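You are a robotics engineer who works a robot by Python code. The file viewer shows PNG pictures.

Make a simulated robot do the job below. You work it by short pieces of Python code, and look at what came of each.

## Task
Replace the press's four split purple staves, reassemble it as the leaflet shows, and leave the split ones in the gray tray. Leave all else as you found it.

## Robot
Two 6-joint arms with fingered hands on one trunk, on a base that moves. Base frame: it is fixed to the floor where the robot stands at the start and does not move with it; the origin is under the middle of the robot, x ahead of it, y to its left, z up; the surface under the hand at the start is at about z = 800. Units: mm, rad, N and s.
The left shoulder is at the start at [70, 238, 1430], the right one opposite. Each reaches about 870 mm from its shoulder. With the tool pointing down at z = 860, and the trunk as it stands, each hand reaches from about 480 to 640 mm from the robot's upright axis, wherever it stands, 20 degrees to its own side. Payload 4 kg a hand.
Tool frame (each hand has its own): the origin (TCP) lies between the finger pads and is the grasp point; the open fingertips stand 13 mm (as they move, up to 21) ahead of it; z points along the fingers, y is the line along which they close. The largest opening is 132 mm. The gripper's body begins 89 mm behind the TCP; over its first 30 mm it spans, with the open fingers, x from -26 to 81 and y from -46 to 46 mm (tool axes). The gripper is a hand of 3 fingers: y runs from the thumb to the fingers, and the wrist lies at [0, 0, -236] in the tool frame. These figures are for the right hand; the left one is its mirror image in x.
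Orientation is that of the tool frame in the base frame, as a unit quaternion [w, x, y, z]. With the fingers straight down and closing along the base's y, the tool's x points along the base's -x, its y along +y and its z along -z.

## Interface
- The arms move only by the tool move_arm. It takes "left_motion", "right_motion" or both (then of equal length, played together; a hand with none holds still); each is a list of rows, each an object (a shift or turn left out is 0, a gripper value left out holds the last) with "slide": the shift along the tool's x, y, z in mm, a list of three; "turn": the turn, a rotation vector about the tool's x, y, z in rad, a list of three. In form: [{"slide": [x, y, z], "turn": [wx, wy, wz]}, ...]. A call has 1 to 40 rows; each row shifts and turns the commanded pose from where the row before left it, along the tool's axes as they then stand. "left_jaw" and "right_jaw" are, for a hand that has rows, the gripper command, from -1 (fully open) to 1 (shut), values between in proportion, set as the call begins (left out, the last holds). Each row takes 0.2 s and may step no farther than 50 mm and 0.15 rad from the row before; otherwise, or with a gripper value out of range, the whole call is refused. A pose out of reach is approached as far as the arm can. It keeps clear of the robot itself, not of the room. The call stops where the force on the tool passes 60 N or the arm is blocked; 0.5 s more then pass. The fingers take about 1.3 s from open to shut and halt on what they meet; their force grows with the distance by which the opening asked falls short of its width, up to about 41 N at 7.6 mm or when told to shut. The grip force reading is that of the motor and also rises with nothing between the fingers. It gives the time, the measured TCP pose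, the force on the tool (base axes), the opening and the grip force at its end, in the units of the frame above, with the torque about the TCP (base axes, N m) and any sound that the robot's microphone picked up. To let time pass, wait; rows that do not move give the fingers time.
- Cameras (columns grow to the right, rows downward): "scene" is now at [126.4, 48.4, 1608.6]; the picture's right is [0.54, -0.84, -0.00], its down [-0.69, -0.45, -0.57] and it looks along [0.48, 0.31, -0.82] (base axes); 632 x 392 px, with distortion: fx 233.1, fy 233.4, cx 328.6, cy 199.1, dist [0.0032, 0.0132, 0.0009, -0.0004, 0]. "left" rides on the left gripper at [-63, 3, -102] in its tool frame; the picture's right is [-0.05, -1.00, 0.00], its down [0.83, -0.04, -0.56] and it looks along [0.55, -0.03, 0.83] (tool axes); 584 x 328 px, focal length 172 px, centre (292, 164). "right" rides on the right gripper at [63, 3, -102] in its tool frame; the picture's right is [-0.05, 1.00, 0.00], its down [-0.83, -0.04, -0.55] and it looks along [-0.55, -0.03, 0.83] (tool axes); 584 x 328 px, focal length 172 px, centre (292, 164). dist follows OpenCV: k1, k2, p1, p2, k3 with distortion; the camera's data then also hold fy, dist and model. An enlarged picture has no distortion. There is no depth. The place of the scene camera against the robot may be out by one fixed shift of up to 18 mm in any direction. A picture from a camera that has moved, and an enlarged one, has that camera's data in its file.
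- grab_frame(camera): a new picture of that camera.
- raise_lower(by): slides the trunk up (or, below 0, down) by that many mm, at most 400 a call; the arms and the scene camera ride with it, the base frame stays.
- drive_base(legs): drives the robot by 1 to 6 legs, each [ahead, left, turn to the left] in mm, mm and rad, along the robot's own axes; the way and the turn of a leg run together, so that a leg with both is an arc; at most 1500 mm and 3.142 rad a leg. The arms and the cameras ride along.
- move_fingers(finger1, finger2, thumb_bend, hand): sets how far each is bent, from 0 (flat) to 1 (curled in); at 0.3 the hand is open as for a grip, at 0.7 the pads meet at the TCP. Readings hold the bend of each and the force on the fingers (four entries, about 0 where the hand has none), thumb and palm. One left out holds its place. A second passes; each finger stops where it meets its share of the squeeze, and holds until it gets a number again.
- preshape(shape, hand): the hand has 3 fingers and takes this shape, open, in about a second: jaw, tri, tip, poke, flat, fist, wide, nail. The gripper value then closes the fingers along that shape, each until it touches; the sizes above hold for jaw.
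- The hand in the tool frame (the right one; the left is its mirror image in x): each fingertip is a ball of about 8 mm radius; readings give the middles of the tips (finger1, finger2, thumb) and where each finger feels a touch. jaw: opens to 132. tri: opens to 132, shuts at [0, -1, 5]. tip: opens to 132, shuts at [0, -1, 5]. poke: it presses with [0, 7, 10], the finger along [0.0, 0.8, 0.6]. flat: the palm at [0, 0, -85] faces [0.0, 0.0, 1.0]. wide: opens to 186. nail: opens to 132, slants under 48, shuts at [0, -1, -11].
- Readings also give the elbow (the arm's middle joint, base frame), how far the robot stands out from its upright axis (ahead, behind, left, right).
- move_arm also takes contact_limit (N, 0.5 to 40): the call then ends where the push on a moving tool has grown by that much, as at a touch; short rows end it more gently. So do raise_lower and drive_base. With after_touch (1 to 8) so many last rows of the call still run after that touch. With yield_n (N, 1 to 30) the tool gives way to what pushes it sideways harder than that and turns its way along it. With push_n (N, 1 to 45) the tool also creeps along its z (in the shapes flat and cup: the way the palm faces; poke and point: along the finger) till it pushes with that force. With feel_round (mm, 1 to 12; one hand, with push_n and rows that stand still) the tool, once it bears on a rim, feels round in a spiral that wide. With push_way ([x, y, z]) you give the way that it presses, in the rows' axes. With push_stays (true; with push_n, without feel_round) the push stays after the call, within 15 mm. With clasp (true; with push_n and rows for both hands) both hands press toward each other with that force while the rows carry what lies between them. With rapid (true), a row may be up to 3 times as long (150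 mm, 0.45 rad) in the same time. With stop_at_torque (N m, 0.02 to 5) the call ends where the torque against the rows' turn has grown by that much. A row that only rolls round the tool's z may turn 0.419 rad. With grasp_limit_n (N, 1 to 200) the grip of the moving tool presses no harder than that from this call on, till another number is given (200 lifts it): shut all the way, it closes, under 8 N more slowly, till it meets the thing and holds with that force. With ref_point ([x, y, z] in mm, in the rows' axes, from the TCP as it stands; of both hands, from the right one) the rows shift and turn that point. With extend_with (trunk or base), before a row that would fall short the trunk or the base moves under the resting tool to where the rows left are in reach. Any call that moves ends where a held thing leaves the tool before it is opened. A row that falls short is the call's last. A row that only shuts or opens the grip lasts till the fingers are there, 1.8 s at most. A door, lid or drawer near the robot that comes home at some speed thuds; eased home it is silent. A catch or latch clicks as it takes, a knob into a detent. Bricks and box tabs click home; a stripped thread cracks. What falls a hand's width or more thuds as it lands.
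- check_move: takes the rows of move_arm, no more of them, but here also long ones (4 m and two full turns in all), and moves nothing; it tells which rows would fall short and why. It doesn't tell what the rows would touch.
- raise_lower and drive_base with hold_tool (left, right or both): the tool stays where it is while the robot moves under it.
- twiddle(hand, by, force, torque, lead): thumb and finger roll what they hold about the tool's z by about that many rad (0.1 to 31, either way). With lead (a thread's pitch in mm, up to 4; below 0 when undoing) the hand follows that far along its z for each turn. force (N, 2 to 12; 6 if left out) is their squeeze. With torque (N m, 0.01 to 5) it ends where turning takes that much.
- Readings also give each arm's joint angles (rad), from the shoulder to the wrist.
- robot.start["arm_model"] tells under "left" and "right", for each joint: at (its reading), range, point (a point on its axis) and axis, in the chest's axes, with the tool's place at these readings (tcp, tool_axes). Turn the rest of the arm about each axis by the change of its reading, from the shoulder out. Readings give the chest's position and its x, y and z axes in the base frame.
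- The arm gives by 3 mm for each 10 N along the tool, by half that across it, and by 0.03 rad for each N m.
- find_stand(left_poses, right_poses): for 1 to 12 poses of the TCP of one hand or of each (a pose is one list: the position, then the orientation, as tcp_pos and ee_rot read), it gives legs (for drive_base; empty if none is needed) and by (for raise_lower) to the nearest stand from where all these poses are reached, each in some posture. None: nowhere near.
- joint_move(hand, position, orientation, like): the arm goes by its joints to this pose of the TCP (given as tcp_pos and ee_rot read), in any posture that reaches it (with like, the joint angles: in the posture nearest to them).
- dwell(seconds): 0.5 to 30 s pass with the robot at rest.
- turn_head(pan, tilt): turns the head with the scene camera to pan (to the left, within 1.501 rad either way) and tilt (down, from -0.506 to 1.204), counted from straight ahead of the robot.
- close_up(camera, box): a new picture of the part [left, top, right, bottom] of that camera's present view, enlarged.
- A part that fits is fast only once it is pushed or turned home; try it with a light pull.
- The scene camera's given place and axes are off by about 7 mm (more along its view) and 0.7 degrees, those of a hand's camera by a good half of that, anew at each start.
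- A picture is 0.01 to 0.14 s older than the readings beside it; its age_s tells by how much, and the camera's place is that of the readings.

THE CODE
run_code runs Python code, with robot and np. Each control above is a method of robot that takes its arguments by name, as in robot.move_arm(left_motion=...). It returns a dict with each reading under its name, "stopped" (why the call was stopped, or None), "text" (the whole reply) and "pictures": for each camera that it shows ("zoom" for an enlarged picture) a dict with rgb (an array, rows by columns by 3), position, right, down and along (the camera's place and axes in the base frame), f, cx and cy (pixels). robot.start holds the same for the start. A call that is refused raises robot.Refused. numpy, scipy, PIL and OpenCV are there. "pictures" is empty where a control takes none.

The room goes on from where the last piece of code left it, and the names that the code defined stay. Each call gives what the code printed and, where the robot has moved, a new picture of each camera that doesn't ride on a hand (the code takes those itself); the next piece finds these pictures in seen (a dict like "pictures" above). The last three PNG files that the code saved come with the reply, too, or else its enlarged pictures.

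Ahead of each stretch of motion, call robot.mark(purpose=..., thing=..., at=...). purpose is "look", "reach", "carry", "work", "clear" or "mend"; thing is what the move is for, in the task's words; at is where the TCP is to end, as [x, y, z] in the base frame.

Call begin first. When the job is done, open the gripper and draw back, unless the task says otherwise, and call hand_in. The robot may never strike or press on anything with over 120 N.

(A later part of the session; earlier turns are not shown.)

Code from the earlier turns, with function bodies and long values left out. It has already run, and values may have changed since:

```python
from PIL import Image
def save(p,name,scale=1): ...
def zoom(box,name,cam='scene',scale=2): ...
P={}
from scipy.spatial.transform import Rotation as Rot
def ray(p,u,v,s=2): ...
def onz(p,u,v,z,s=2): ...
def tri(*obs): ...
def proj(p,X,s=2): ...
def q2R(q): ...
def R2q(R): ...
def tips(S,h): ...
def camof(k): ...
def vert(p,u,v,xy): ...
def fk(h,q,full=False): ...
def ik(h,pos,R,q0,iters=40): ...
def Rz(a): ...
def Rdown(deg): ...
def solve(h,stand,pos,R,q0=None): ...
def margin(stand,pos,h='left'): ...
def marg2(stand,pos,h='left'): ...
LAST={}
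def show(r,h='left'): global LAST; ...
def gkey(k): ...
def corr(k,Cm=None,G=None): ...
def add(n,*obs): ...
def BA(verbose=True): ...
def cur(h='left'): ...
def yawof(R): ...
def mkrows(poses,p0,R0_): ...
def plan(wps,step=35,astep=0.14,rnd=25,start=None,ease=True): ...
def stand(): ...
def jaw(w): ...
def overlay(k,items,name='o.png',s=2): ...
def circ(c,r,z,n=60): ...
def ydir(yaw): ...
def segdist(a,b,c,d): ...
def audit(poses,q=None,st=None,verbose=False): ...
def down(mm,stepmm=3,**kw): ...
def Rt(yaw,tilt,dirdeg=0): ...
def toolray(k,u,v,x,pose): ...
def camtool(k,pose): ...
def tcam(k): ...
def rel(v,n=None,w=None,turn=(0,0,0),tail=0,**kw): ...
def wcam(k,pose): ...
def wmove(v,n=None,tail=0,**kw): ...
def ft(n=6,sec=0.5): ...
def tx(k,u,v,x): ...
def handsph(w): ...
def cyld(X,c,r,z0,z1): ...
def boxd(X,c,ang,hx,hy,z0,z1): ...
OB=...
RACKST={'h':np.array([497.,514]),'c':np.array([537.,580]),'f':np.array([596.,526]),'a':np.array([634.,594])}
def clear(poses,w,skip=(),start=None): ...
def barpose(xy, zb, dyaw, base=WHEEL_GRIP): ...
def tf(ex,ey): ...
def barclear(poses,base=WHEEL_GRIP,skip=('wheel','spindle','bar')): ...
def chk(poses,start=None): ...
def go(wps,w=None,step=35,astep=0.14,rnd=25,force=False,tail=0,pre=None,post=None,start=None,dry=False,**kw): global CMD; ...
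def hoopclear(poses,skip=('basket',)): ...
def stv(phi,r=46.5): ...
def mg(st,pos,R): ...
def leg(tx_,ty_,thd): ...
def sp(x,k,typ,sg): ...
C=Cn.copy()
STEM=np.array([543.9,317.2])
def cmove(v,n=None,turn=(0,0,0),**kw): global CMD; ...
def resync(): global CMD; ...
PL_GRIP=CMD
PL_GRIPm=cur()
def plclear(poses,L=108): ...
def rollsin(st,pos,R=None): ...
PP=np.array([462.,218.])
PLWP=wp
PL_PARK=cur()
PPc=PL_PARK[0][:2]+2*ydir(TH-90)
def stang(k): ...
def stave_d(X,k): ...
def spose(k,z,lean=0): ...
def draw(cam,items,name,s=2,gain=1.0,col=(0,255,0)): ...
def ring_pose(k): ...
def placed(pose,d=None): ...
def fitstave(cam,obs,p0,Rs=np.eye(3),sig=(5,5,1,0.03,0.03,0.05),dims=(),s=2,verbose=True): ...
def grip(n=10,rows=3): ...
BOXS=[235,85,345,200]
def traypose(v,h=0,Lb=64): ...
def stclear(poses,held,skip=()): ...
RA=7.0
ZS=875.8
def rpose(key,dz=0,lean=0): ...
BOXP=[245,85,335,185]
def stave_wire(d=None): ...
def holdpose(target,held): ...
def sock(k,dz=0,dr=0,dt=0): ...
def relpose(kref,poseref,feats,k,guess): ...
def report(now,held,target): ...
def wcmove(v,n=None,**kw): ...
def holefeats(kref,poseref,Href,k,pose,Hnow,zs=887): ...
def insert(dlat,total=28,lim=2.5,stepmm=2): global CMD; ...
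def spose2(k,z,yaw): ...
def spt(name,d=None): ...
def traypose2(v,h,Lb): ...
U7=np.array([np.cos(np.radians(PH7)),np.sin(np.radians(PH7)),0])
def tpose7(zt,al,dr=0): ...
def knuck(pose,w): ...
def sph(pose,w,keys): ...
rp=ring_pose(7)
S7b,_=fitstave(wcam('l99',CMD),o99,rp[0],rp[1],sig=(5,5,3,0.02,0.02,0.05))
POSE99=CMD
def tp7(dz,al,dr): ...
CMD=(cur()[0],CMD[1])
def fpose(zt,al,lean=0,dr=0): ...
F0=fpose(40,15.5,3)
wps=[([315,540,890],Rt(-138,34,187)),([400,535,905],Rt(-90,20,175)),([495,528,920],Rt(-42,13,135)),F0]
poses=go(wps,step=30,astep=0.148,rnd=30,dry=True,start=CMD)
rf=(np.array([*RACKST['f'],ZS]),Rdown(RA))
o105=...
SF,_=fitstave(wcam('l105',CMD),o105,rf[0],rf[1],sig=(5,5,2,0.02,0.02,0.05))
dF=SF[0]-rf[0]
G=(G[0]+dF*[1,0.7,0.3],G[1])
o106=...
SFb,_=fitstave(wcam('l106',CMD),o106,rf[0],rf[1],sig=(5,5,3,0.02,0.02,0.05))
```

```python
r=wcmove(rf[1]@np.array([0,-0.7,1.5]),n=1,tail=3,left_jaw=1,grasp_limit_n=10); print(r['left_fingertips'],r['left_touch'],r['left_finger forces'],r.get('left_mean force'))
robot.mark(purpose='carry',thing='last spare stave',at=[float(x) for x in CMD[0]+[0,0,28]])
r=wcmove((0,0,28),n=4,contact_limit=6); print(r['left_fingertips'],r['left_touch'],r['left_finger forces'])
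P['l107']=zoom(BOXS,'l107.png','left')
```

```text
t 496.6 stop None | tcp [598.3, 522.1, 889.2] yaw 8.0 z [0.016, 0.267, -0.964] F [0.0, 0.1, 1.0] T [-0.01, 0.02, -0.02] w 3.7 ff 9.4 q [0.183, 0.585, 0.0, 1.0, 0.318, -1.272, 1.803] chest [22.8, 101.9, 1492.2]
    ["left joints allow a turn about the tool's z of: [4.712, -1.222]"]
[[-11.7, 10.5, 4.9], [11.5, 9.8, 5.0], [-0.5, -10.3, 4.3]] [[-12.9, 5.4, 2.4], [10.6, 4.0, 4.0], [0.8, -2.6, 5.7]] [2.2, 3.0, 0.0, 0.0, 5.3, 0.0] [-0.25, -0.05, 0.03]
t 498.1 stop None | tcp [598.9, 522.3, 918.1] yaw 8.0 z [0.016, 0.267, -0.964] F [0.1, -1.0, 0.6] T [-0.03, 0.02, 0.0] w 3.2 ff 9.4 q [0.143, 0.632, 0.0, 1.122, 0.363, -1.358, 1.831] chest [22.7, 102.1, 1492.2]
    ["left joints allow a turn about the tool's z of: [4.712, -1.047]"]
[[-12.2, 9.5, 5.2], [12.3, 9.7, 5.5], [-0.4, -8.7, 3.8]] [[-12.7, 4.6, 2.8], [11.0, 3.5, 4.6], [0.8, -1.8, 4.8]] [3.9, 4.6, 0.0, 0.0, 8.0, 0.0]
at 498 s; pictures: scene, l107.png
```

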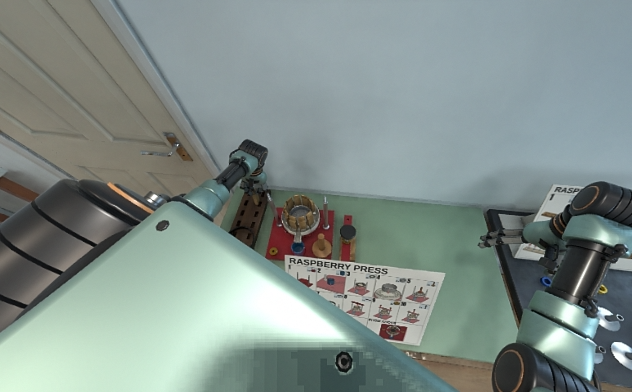

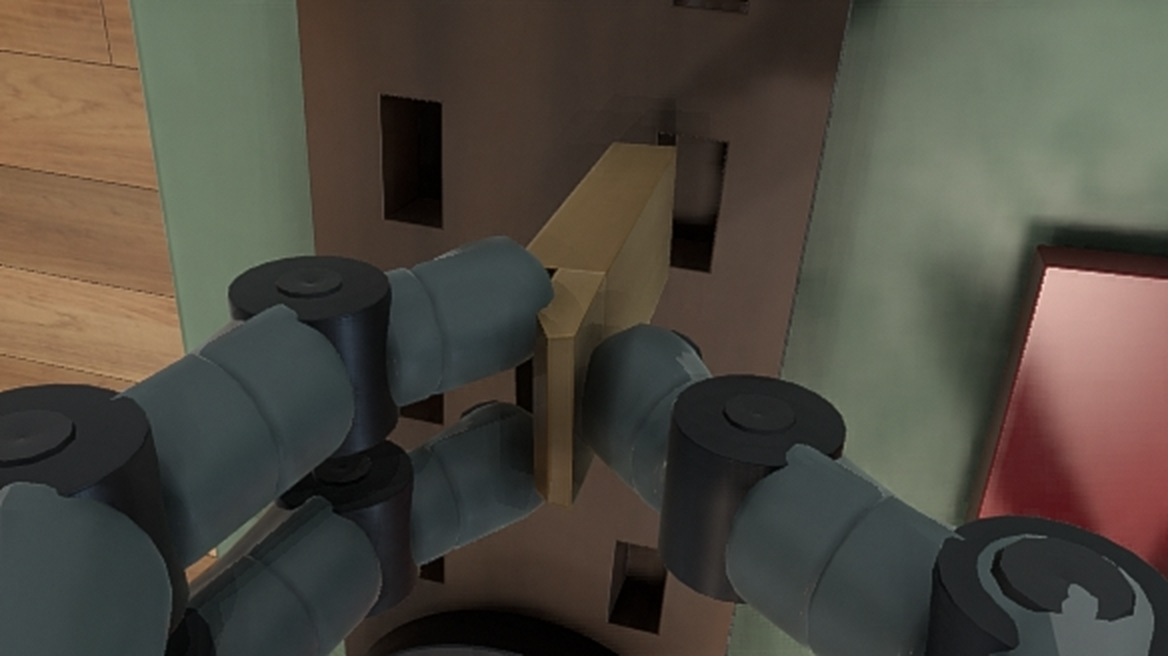

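```python
o107=[('nbo',613,143),('nbi',675,147),('nsi',606,273),('nst',559,268),('nch',536,314),('nto',549,337),('nti',573,337),('fto',548,502),('fti',570,504),('fch',534,487)]
HELD7,_=fitstave(tcam('l107'),o107,np.array([0,2,14.]),sig=(5,5,3,0.3,0.1,0.1))
draw(tcam('l107'),placed(HELD7),'o.png',gain=1.3)
OB.pop('rack_f',None)
def sock7(dz,beta=0,dr=0,dt=0):
    """stave pose with the foot dz over the socket's floor, top tilted inward by beta"""
    p,R=sock(7,dz,dr,dt); foot=p+R@[0,0,68]; Rn=R@Rot.from_rotvec([-np.radians(beta),0,0]).as_matrix()
    return foot-Rn@[0,0,68],Rn
for beta in (0,2,3):
    s=sock7(0,beta); print(beta,np.hypot(*(s[0][:2]-C)),[ (dz,knuck(holdpose(sock7(dz,beta),HELD7),3),knuck(holdpose(sock7(dz,beta),HELD7),12)) for dz in (0,8,16,30,50)])
```

```text
stave at [ 1.09  1.49 16.18] rot deg [11.73  2.54 -1.58] {} rms px 1.6
0 50.799999999999976 [(0, 2.4, 0.3), (8, 2.6, 0.3), (16, 2.6, 0.3), (30, 3.7, 2.3), (50, 17.7, 18.1)]
2 48.4268342242299 [(0, 6.3, 4.5), (8, 7.0, 4.5), (16, 7.0, 4.5), (30, 8.1, 6.5), (50, 20.8, 20.9)]
3 47.24115497547977 [(0, 8.4, 6.8), (8, 9.2, 6.8), (16, 9.2, 6.8), (30, 10.3, 8.7), (50, 22.4, 22.5)]
at 498 s; pictures: o.png
```

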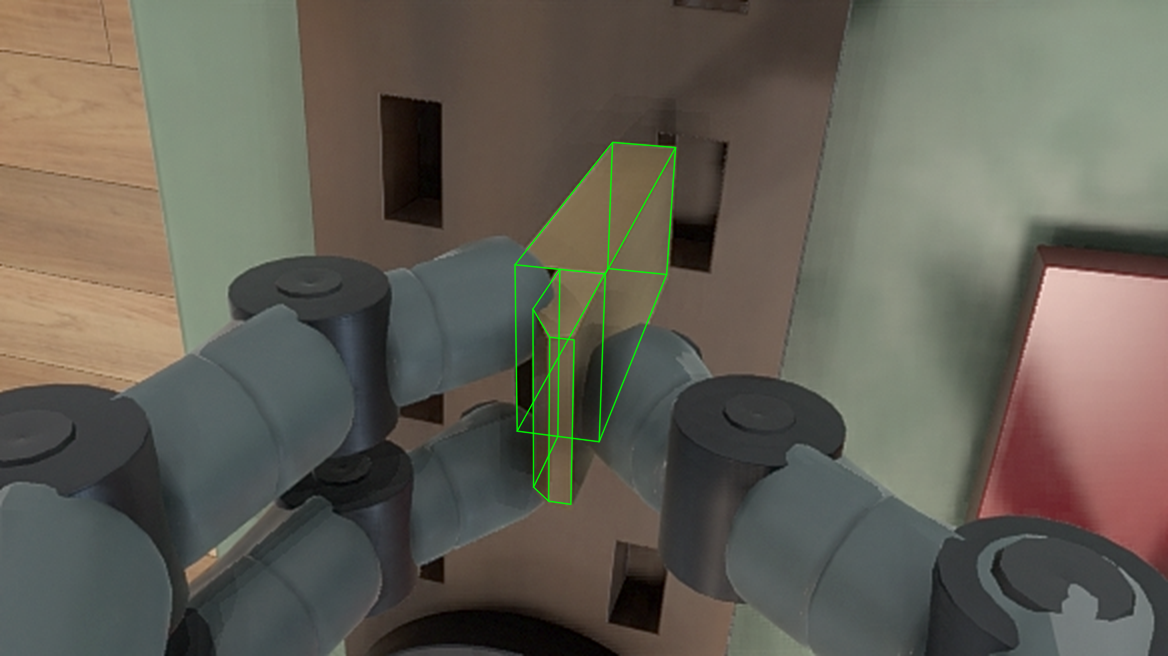

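```python
BETA=1.5
a=holdpose(sock7(104,BETA,-3),HELD7); b=holdpose(sock7(70,BETA),HELD7); c=holdpose(sock7(42,BETA),HELD7)
print(a[0],b[0],c[0])
def hang(xy,z,yaw):  # TCP pose with the held stave upright
    R=Rdown(yaw)@HELD7[1].T; return np.array([*xy,z],float),R
wps=[hang((600,505),965,-15),hang((596,450),1035,-60),hang((580,380),1072,-110),hang((560,310),1074,-155),a,b,c]
poses=go(wps,step=22,astep=0.14,rnd=12,dry=True,start=CMD)
clear(poses,[3],start=CMD); stclear([CMD]+poses,HELD7)
print([round(rollsin(stand(),p,R)[0],2) for p,R in poses])
```

```text
[ 549.82  276.9  1071.42] [ 550.32  273.94 1037.42] [ 550.32  273.94 1009.42]
audit: n 27 err 0.0000 roll min 0.51 elbow min 1.14 pitch min -1.74 q6 -1.01..1.77 leaflet 194
clear: {'wall': (16.9, 0), 'postL': (24.0, 8), 'postR': (13.2, 26), 'st6': (29.1, 26), 'st8': (29.4, 26)}
stave clear {'st1': (18.3, 16), 'st0': (18.8, 16), 'st8': (4.7, 24), 'st6': (4.8, 24), 'sieve': (12.4, 26)}
[0.59, 0.62, 0.66, 0.69, 0.71, 0.73, 0.75, 0.77, 0.79, 0.81, 0.82, 0.82, 0.83, 0.83, 0.83, 0.82, 0.8, 0.78, 0.76, 0.72, 0.69, 0.66, 0.61, 0.56, 0.53, 0.5, 0.49]
at 498 s; pictures: scene
```

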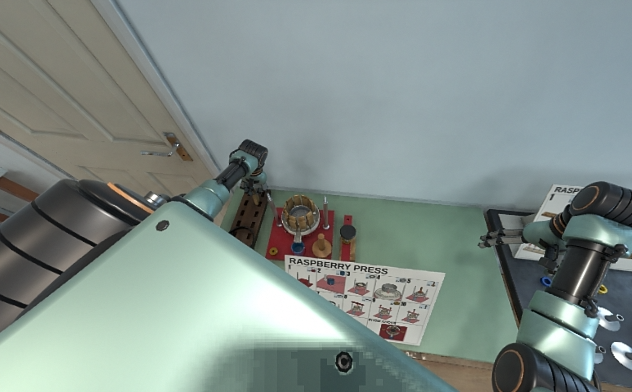

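```python
a=holdpose(sock7(96,BETA,-1),HELD7)
wps=[hang((600,505),965,-15),hang((596,450),1035,-60),hang((580,380),1072,-110),hang((560,310),1072,-155),a]
robot.mark(purpose='carry',thing='last spare stave',at=[float(x) for x in holdpose(sock7(0,BETA),HELD7)[0]])
r=go(wps,step=22,astep=0.14,rnd=14,start=CMD); print(r['left_fingertips'],r['left_touch'],r['left_finger forces'])
P['l108']=zoom(BOXS,'l108.png','left')
draw(wcam('l108',CMD),sum([placed(ring_pose(k)) for k in (5,6,8,9)],[])+placed((CMD[0]+CMD[1]@HELD7[0],CMD[1]@HELD7[1])),'o.png',gain=1.3)
```

```text
audit: n 24 err 0.0000 roll min 0.59 elbow min 1.14 pitch min -1.75 q6 -0.91..1.77 leaflet 214
t 503.4 stop None | tcp [549.5, 275.1, 1067.0] yaw -172.0 z [-0.004, -0.235, -0.972] F [-0.1, -0.5, 0.4] T [0.03, 0.03, 0.01] w 3.5 ff 9.9 q [0.061, 0.611, 0.0, 1.848, 0.852, -1.742, -0.892] chest [22.2, 102.1, 1492.2]
    ["left joints allow a turn about the tool's z of: [2.094, -3.84]"]
[[-12.2, 9.5, 5.2], [12.3, 9.7, 5.5], [-0.4, -8.7, 3.8]] [[-11.3, 4.9, 3.7], [10.7, 3.2, 4.4], [-0.4, -2.1, 4.2]] [3.8, 4.6, 0.1, 0.1, 8.1, 0.0]
at 503 s; pictures: scene, l108.png, o.png
```

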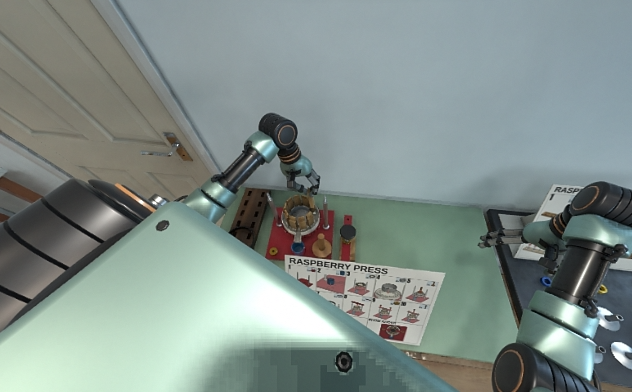

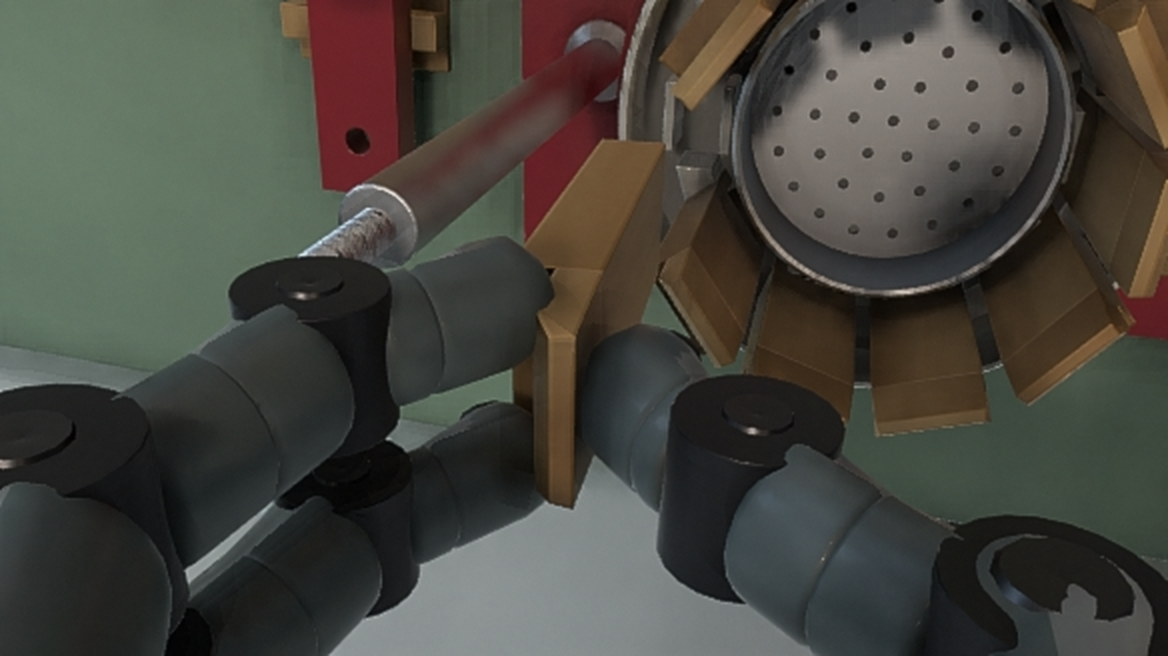

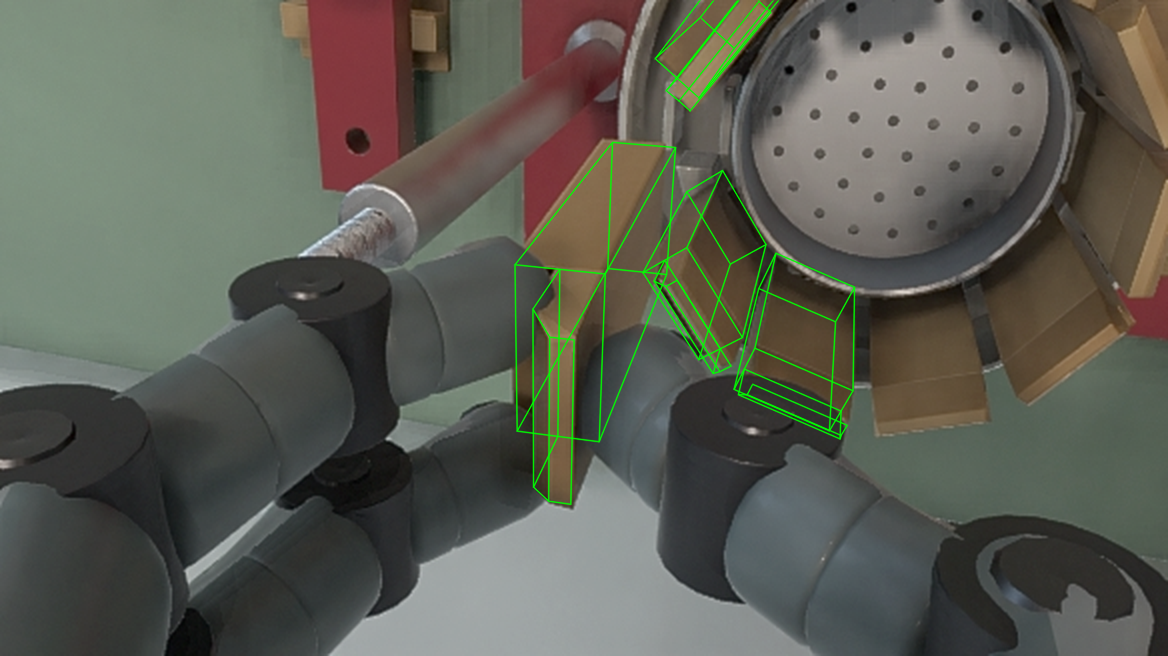

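```python
o108=[('nbo',603,140),('nbi',664,142),('nsi',604,271),('nst',557,268),('nch',537,314),('nto',551,335),('nti',575,336),('fto',550,504),('fti',572,507),('fch',535,489)]
HELD7,_=fitstave(tcam('l108'),o108,np.array([0,2,14.]),sig=(5,5,3,0.3,0.1,0.1))
BETA=2.2
b=holdpose(sock7(76,BETA,-0.7),HELD7); c=holdpose(sock7(22,BETA,-0.4),HELD7)
poses=go([b,c],step=12,rnd=8,dry=True,start=CMD); print([knuck(p,3) for p in poses]); stclear([CMD]+poses,HELD7)
r=go([b,c],step=12,rnd=8,start=CMD)
P['l109']=zoom(BOXS,'l109.png','left')
P['s109']=zoom([299,190,335,226],'s109.png')
```

```text
stave at [ 0.22  1.72 14.61] rot deg [10.17  2.48 -1.7 ] {} rms px 1.9
audit: n 8 err 0.0000 roll min 0.47 elbow min 1.64 pitch min -1.74 q6 -1.06..-0.92 leaflet 180
[57.7, 47.1, 36.8, 26.9, 17.7, 10.1, 6.0, 5.9]
stave clear {'st6': (4.7, 2), 'st8': (4.8, 6), 'sieve': (3.1, 7), 'pan': (5.8, 7)}
audit: n 8 err 0.0000 roll min 0.47 elbow min 1.64 pitch min -1.74 q6 -1.06..-0.92 leaflet 180
t 505.3 stop None | tcp [549.3, 275.6, 989.6] yaw -172.0 z [-0.005, -0.219, -0.976] F [0.1, 0.0, 0.4] T [-0.03, 0.0, 0.01] w 3.5 ff 9.6 q [0.028, 0.485, 0.0, 1.676, 0.696, -1.611, -1.037] chest [22.4, 101.5, 1492.2]
    ["left joints allow a turn about the tool's z of: [1.92, -4.014]"]
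at 505 s; pictures: scene, l109.png, s109.png
```

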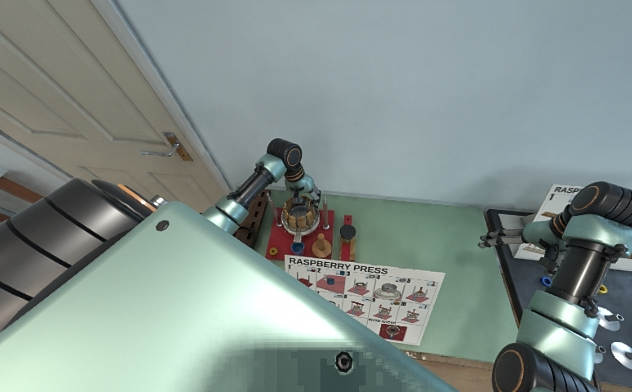

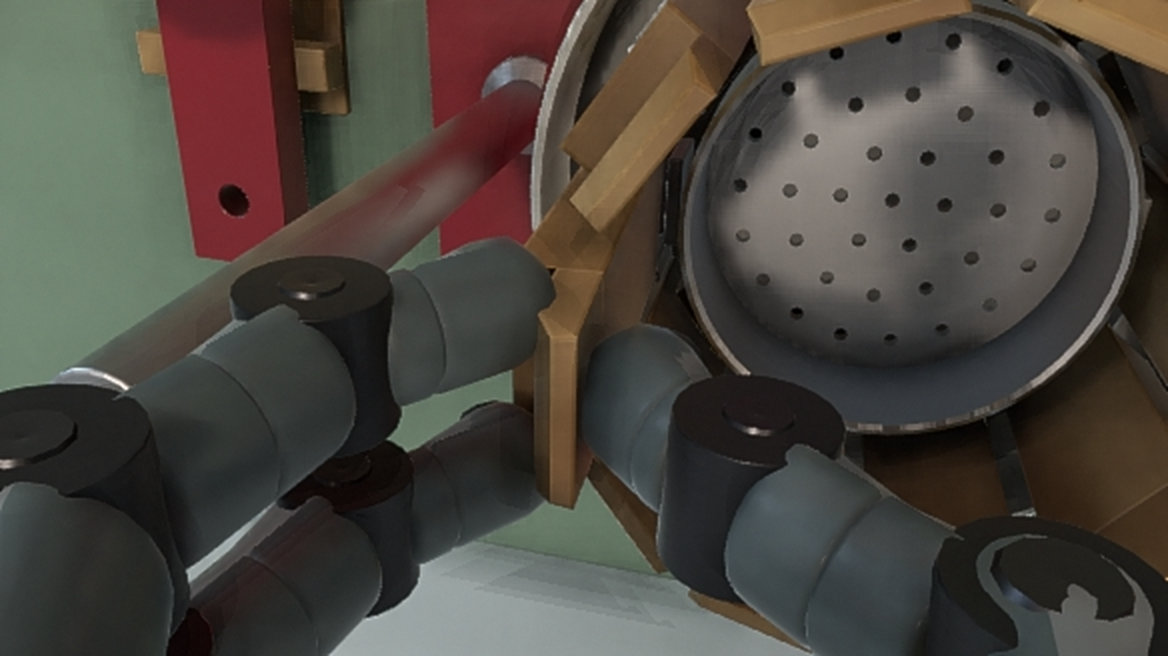

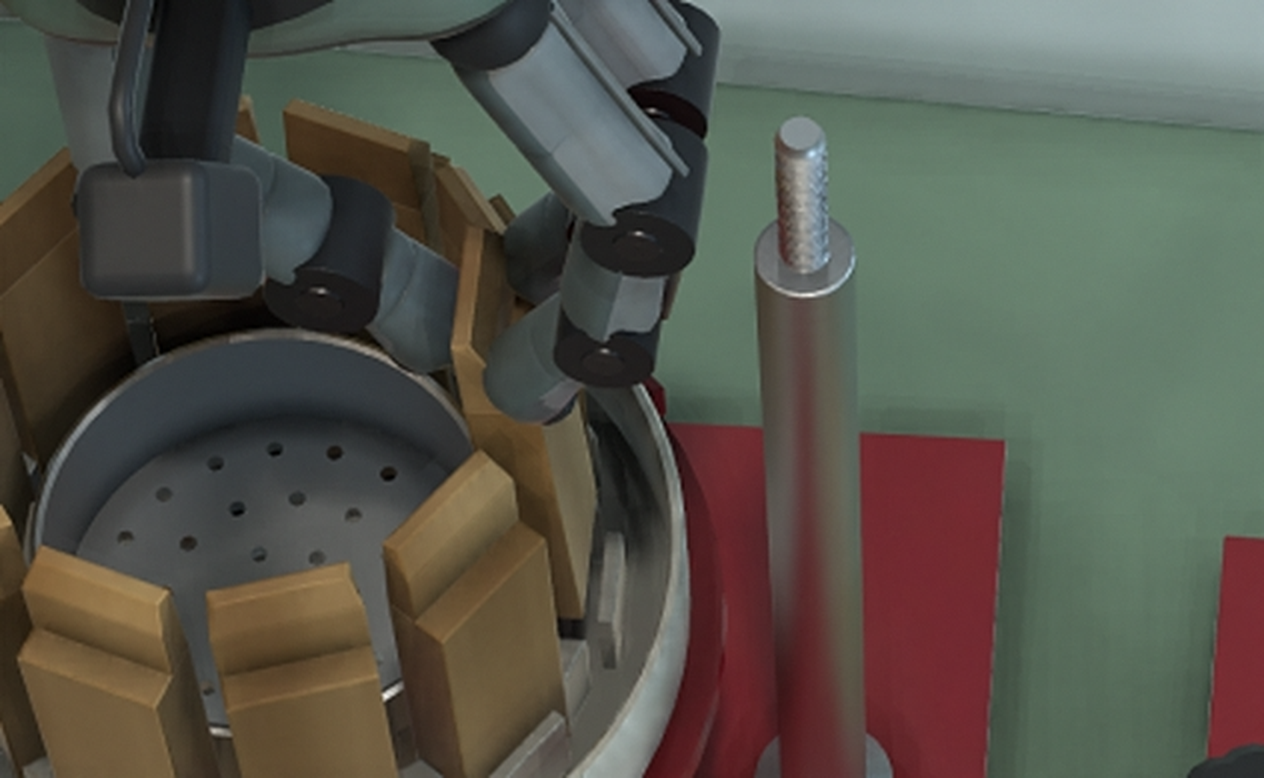

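```python
H99=np.array([(920,130),(988,121),(1048,146),(865,168),(801,157),(938,186),(1001,194),(1082,197),(1141,145),(838,223),(781,214),(896,232),(955,240),(1017,249),(1079,258),(782,270),(842,278),(914,282),(973,291),(1045,310),(803,319),(875,321),(928,344),(988,340),(838,358),(1111,322),(1062,362),(887,384),(944,394),(1004,387)],float)
H109=np.array([(788,88),(855,104),(912,94),(965,113),(1041,108),(755,133),(811,140),(874,153),(927,157),(996,156),(1057,160),(740,185),(790,190),(840,195),(892,200),(945,205),(997,209),(1052,215),(742,235),(796,239),(858,239),(909,244),(971,258),(1028,265),(762,279),(826,277),(873,295),(926,288),(990,304),(796,313),(840,334),(890,339),(941,330)],float)
P99=(POSE99[0]+[0,0,952-S7b[0][2]],POSE99[1]); T7=(np.array([*S7b[0][:2],952]),rp[1])
cf=[(563,191,952,562,149),(704,25,952,669,1),(603,312,970,600,233),(753,155,970,717,95),(812,125,970,762,66),(236,185,830,233,199)]
hf=holefeats('l99',P99,H99,'l109',CMD,H109,887)
for f in (hf+cf[:1],cf,hf+cf*2):
    now=relpose('l99',P99,f,'l109',CMD); e=report(now,HELD7,T7)
P['l110']=zoom([282,95,312,145],'l110.png','left')
draw(tcam('l110'),placed(HELD7),'o.png',gain=1.7)
```

```text
matched 30 shift [-0.16  1.93]
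relpose [-1.71  0.84  3.56] [ 0.31 -0.38  0.4 ] rms 0.5
foot - socket (tangential, radial, down): [ -2.11  -0.9  -25.53] rot deg [-1.96  0.44 -0.4 ]
relpose [-1.89  1.54  4.94] [ 0.2  -0.16  0.15] rms 1.3
foot - socket (tangential, radial, down): [ -2.55  -1.51 -26.92] rot deg [-2.03  0.19 -0.15]
relpose [-1.65  1.53  3.77] [-0.05 -0.26  0.18] rms 1.0
foot - socket (tangential, radial, down): [ -2.22  -1.09 -25.78] rot deg [-2.29  0.26 -0.18]
at 505 s; pictures: l110.png, o.png
```

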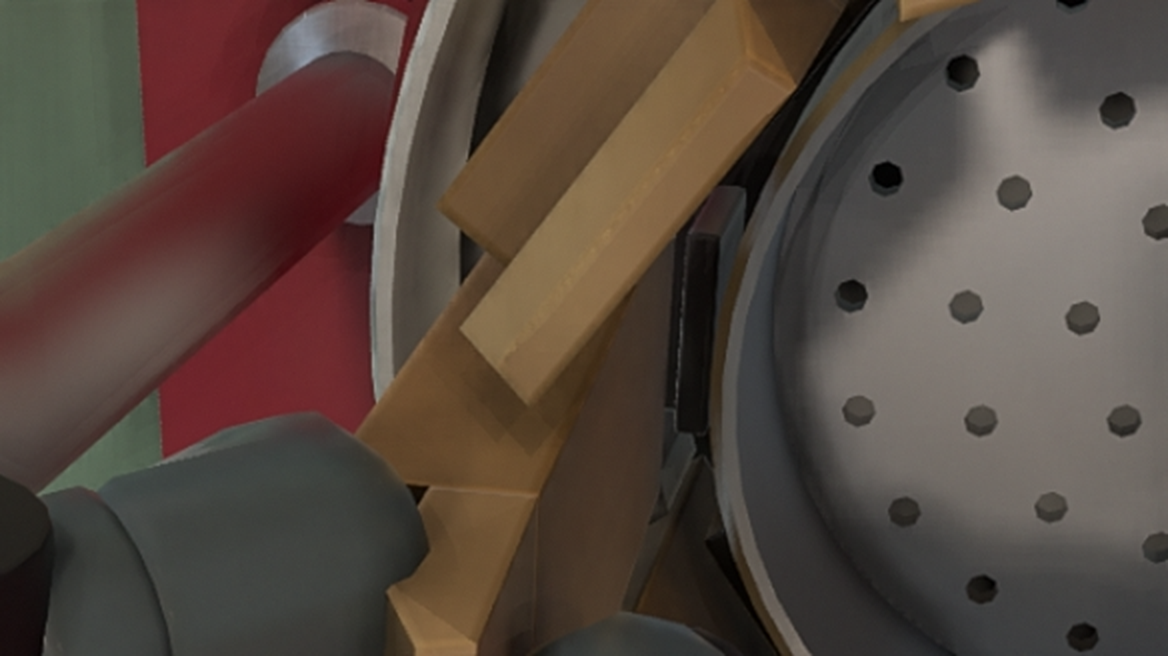

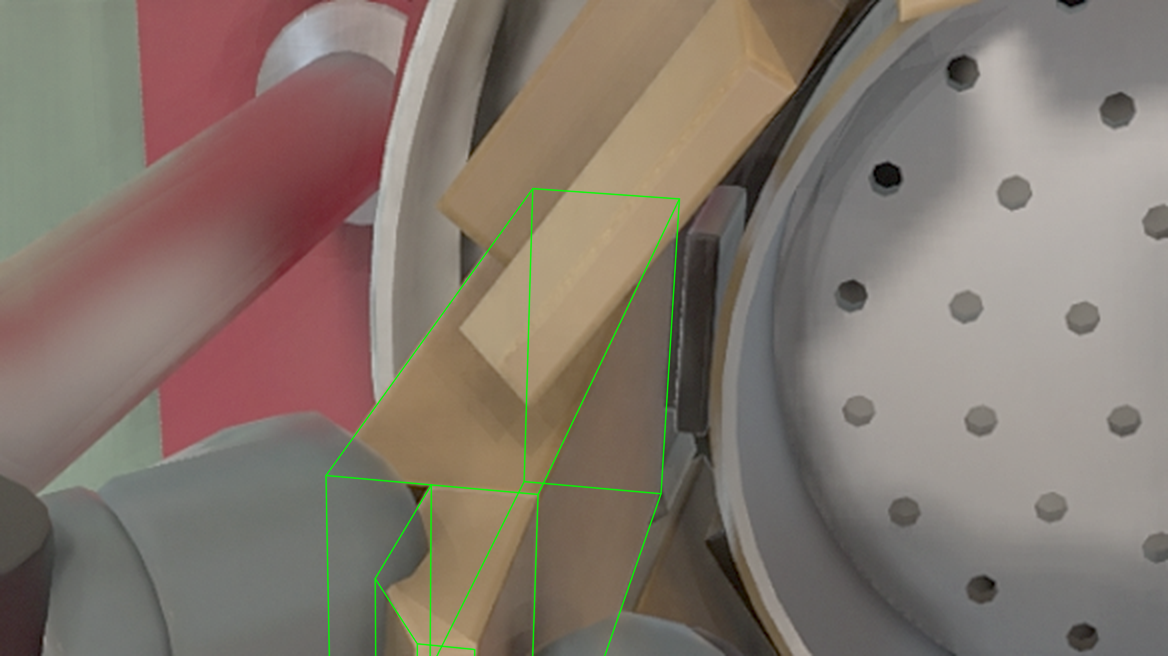

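```python
z0=cur()[0][2]
post=[holdpose(sock7(21,1.7,0.1,1.0),HELD7),holdpose(sock7(19,1.2,0.6,1.9),HELD7)]+[holdpose(sock7(dz,1.2,0.6,1.9),HELD7) for dz in np.arange(17,-9,-2)]
robot.mark(purpose='work',thing='last spare stave',at=[float(x) for x in post[-4][0]])
r=go([],post=post,start=CMD,contact_limit=2)
print('went down',z0-cur()[0][2])
P['l111']=zoom(BOXS,'l111.png','left')
P['s111']=zoom([299,190,335,226],'s111.png')
```

```text
audit: n 15 err 0.0000 roll min 0.41 elbow min 1.55 pitch min -1.63 q6 -1.11..-1.06 leaflet 160
t 509.0 stop stopped in row 15 (left hand): the force on the tool changed by as much as was asked; the commanded pose now lies on the row's line, as far along as the tool got | tcp [551.8, 274.8, 962.9] yaw -171.8 z [-0.01, -0.202, -0.979] F [-1.3, 0.6, 0.5] T [-0.01, 0.04, 0.03] w 3.4 ff 10.4 q [0.052, 0.429, 0.0, 1.587, 0.623, -1.578, -1.087] chest [24.1, 101.4, 1491.0]
    ["left joints allow a turn about the tool's z of: [1.92, -4.014]", "stopped in row 15 (left hand): the force on the tool changed by as much as was asked; the commanded pose now lies on the row's line, as far along as the tool got"]
went down 26.700000000000045
at 509 s; pictures: scene, l111.png, s111.png
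```

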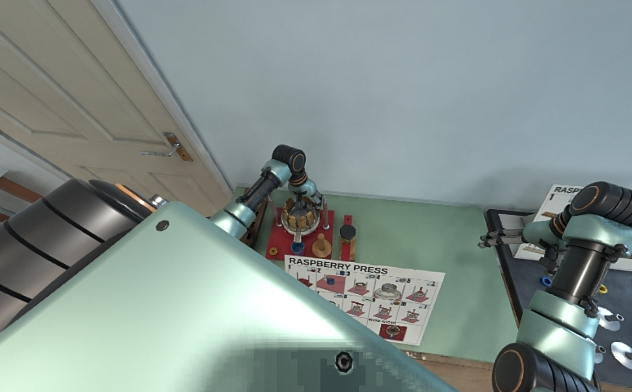

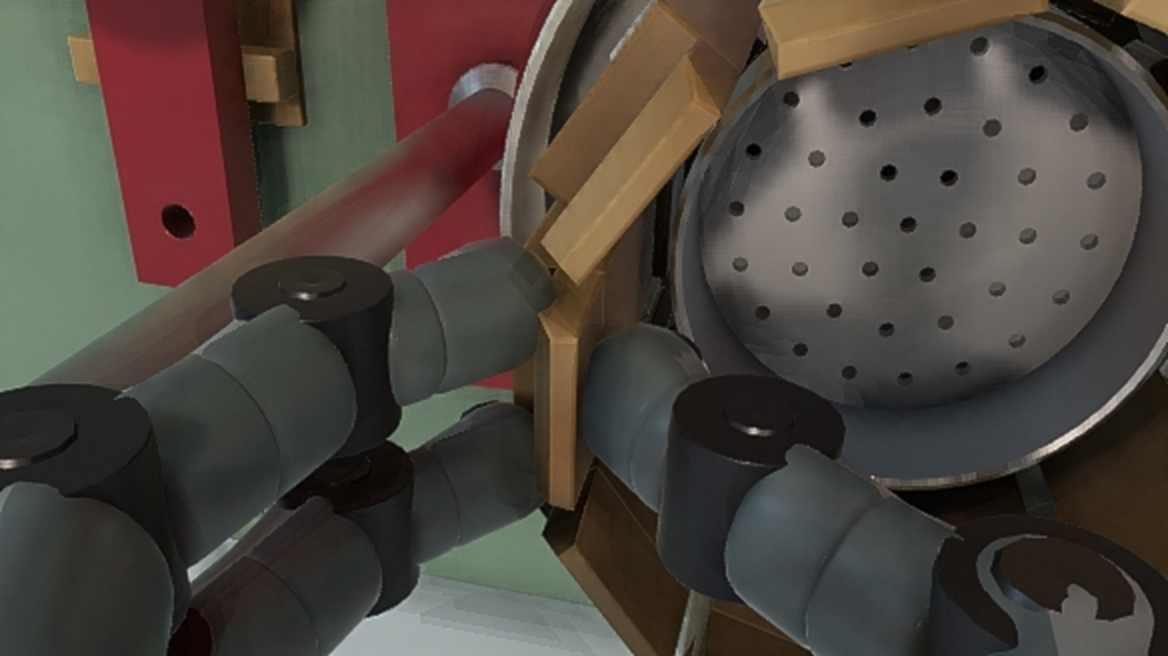

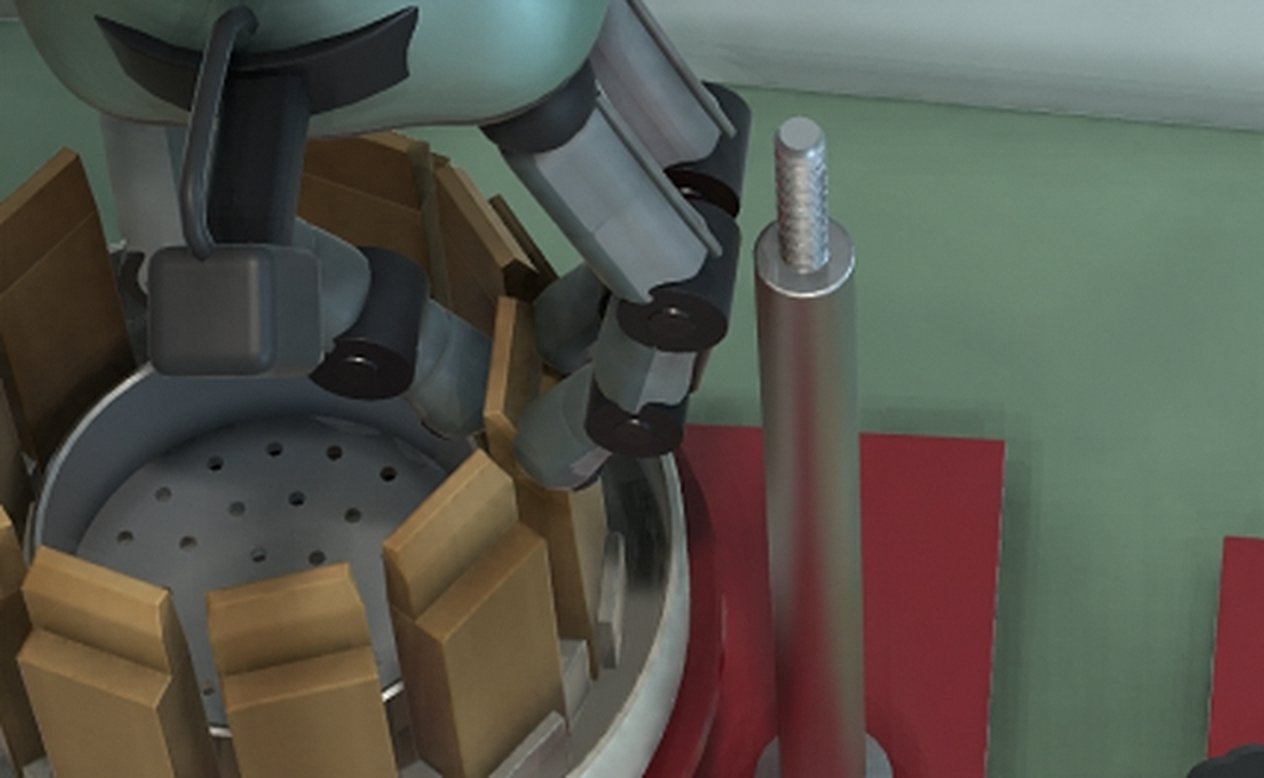

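```python
OB['st7']=(lambda k: (lambda X: stave_d(X,k)))(7)
print(PL_PARK[0],yawof(PL_PARK[1]),PL_GRIP[0],yawof(PL_GRIP[1]),PL_GRIPm[0],PP,PPc,STEM)
for p,R in PLWP: print(p, R if np.isscalar(R) else (round(yawof(R),1),R[:,2]))
for k in ('l50','l51','l53','l54'): Image.fromarray(np.asarray(P[k]['rgb']).astype(np.uint8)).save('t_%s.png'%k)
im=Image.new('RGB',(1168,656))
for i,k in enumerate(('l50','l51','l53','l54')): im.paste(Image.fromarray(np.asarray(P[k]['rgb']).astype(np.uint8)),((i%2)*584,(i//2)*328))
im.save('o.png')
```

```text
[460.7 218.2 926.3] -80.75533311315499 [543.88 319.54 993.5 ] -80.53579719843577 [540.8 318.1 992.5] [462. 218.] [462.67 218.53] [543.9 317.2]
[543.8838785326094, 319.54437141134605, 1094] (-80.5, array([ 0.,  0., -1.]))
[ 466.04  243.17 1090.4 ] (-80.3, array([ 0.17, -0.03, -0.98]))
[ 456.99  223.59 1034.6 ] (-80.5, array([ 0.09, -0.02, -1.  ]))
[462.0, 218.0, 960] -80.53579719843577
[462.0, 218.0, 932] -80.53579719843577
at 509 s; pictures: t_l53.png, t_l54.png, o.png
```

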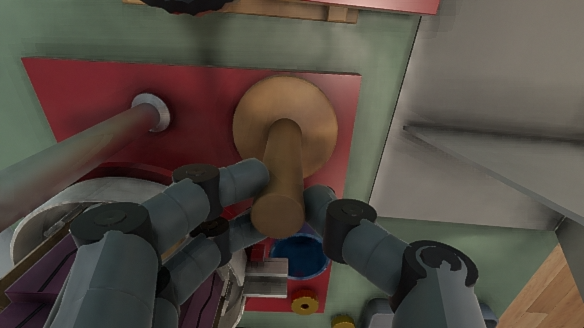

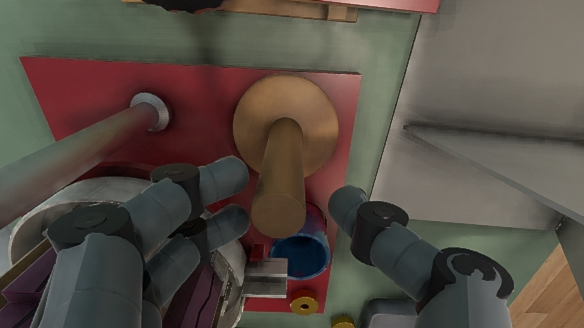

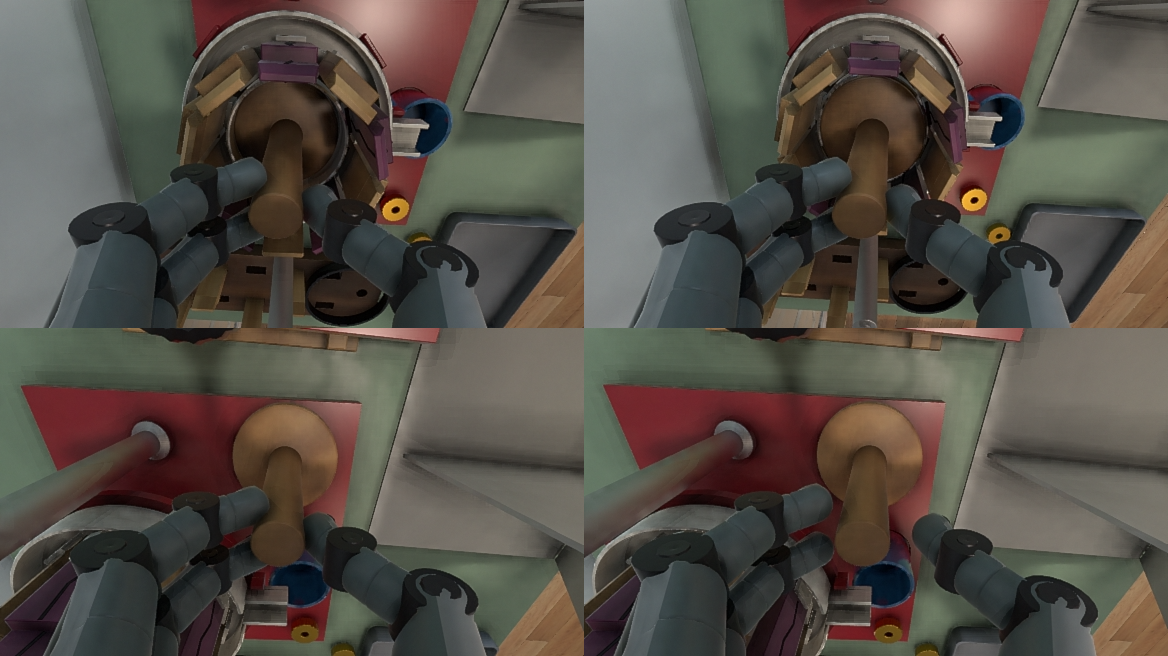

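```python
p1,R1=CMD; tipc=p1+R1@[0,-0.6,5]
def tilted(da,dz,dr=0):
    R=R1@Rot.from_rotvec([-np.radians(da),0,0]).as_matrix(); return tipc+[0,0,dz]+dr*U7-R@[0,-0.6,5],R
print(tilted(4,0)[1][:,2])
post=[tilted(2,0.3),tilted(4,0.6)]
print([knuck(p,13) for p in post],knuck(CMD,3))
up=[tilted(4.5,5),tilted(4.5,14),tilted(4.5,25,-1),tilted(4,36,-5)]
print([knuck(p,13) for p in up])
robot.mark(purpose='clear',thing='new stave in the press',at=[float(x) for x in up[-1][0]])
r=go([],post=post+[post[-1]]+up,w=13.5,start=CMD)
P['s112']=zoom([280,186,330,236],'s112.png')
P['l112']=zoom([200,30,420,230],'l112.png','left')
```

```text
[-0.   -0.27 -0.96]
[2.5, 4.9] 1.8
[6.1, 6.1, 7.2, 13.3]
audit: n 7 err 0.0000 roll min 0.45 elbow min 1.57 pitch min -1.57 q6 -1.10..-1.03 leaflet 170
t 511.2 stop None | tcp [550.9, 279.2, 999.5] yaw -171.8 z [0.001, -0.268, -0.963] F [0.0, 0.9, 0.3] T [-0.02, 0.03, 0.01] w 12.9 ff 0.1 q [0.014, 0.543, 0.0, 1.686, 0.798, -1.574, -1.028] chest [24.2, 101.3, 1491.0]
    ["left joints allow a turn about the tool's z of: [1.92, -4.014]"]
at 511 s; pictures: scene, s112.png, l112.png
```

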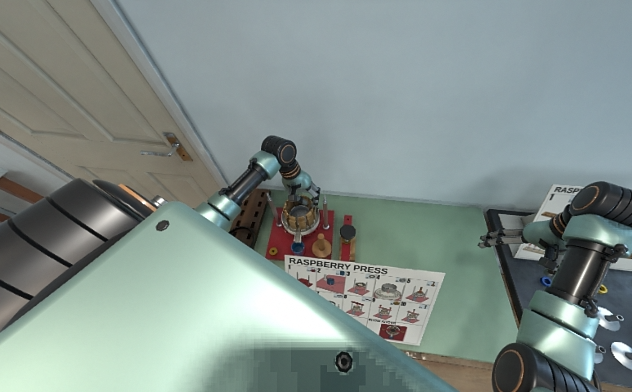

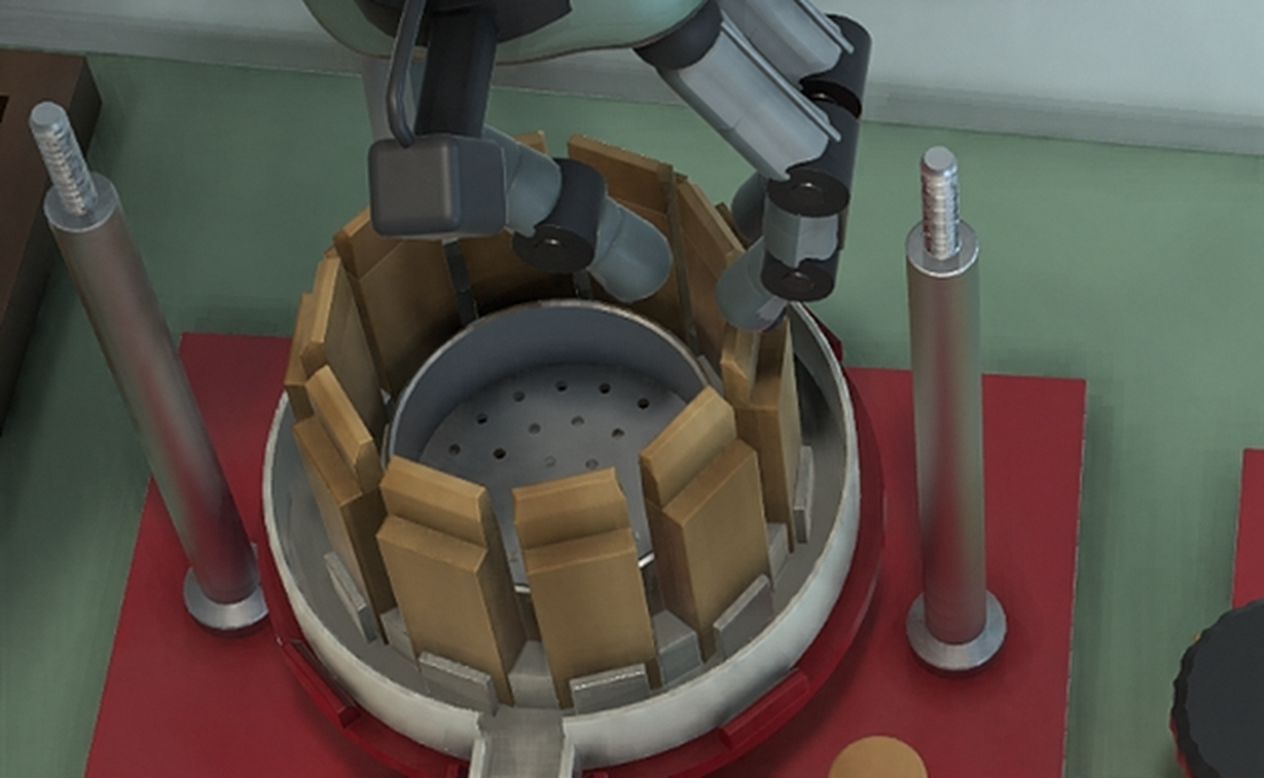

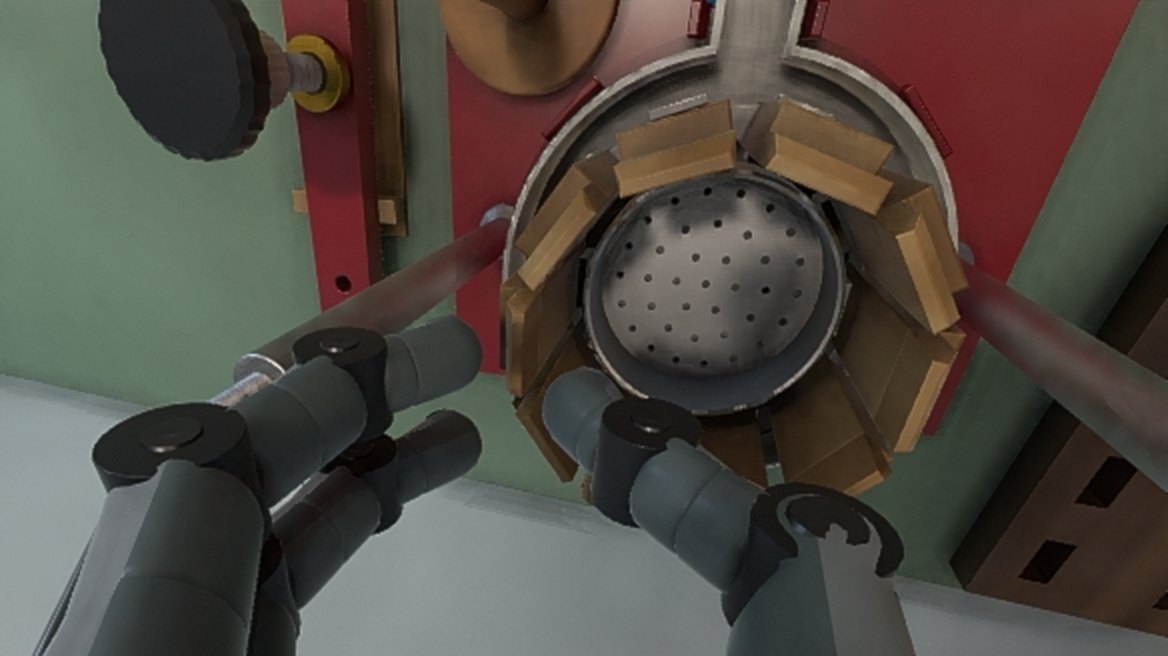

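```python
P['s113']=zoom([280,250,450,350],'s113.png')
P['s114']=zoom([283,262,370,318],'s114.png')
P['s115']=zoom([350,275,445,345],'s115.png')
```

```text
at 511 s; pictures: s113.png, s114.png, s115.png
```

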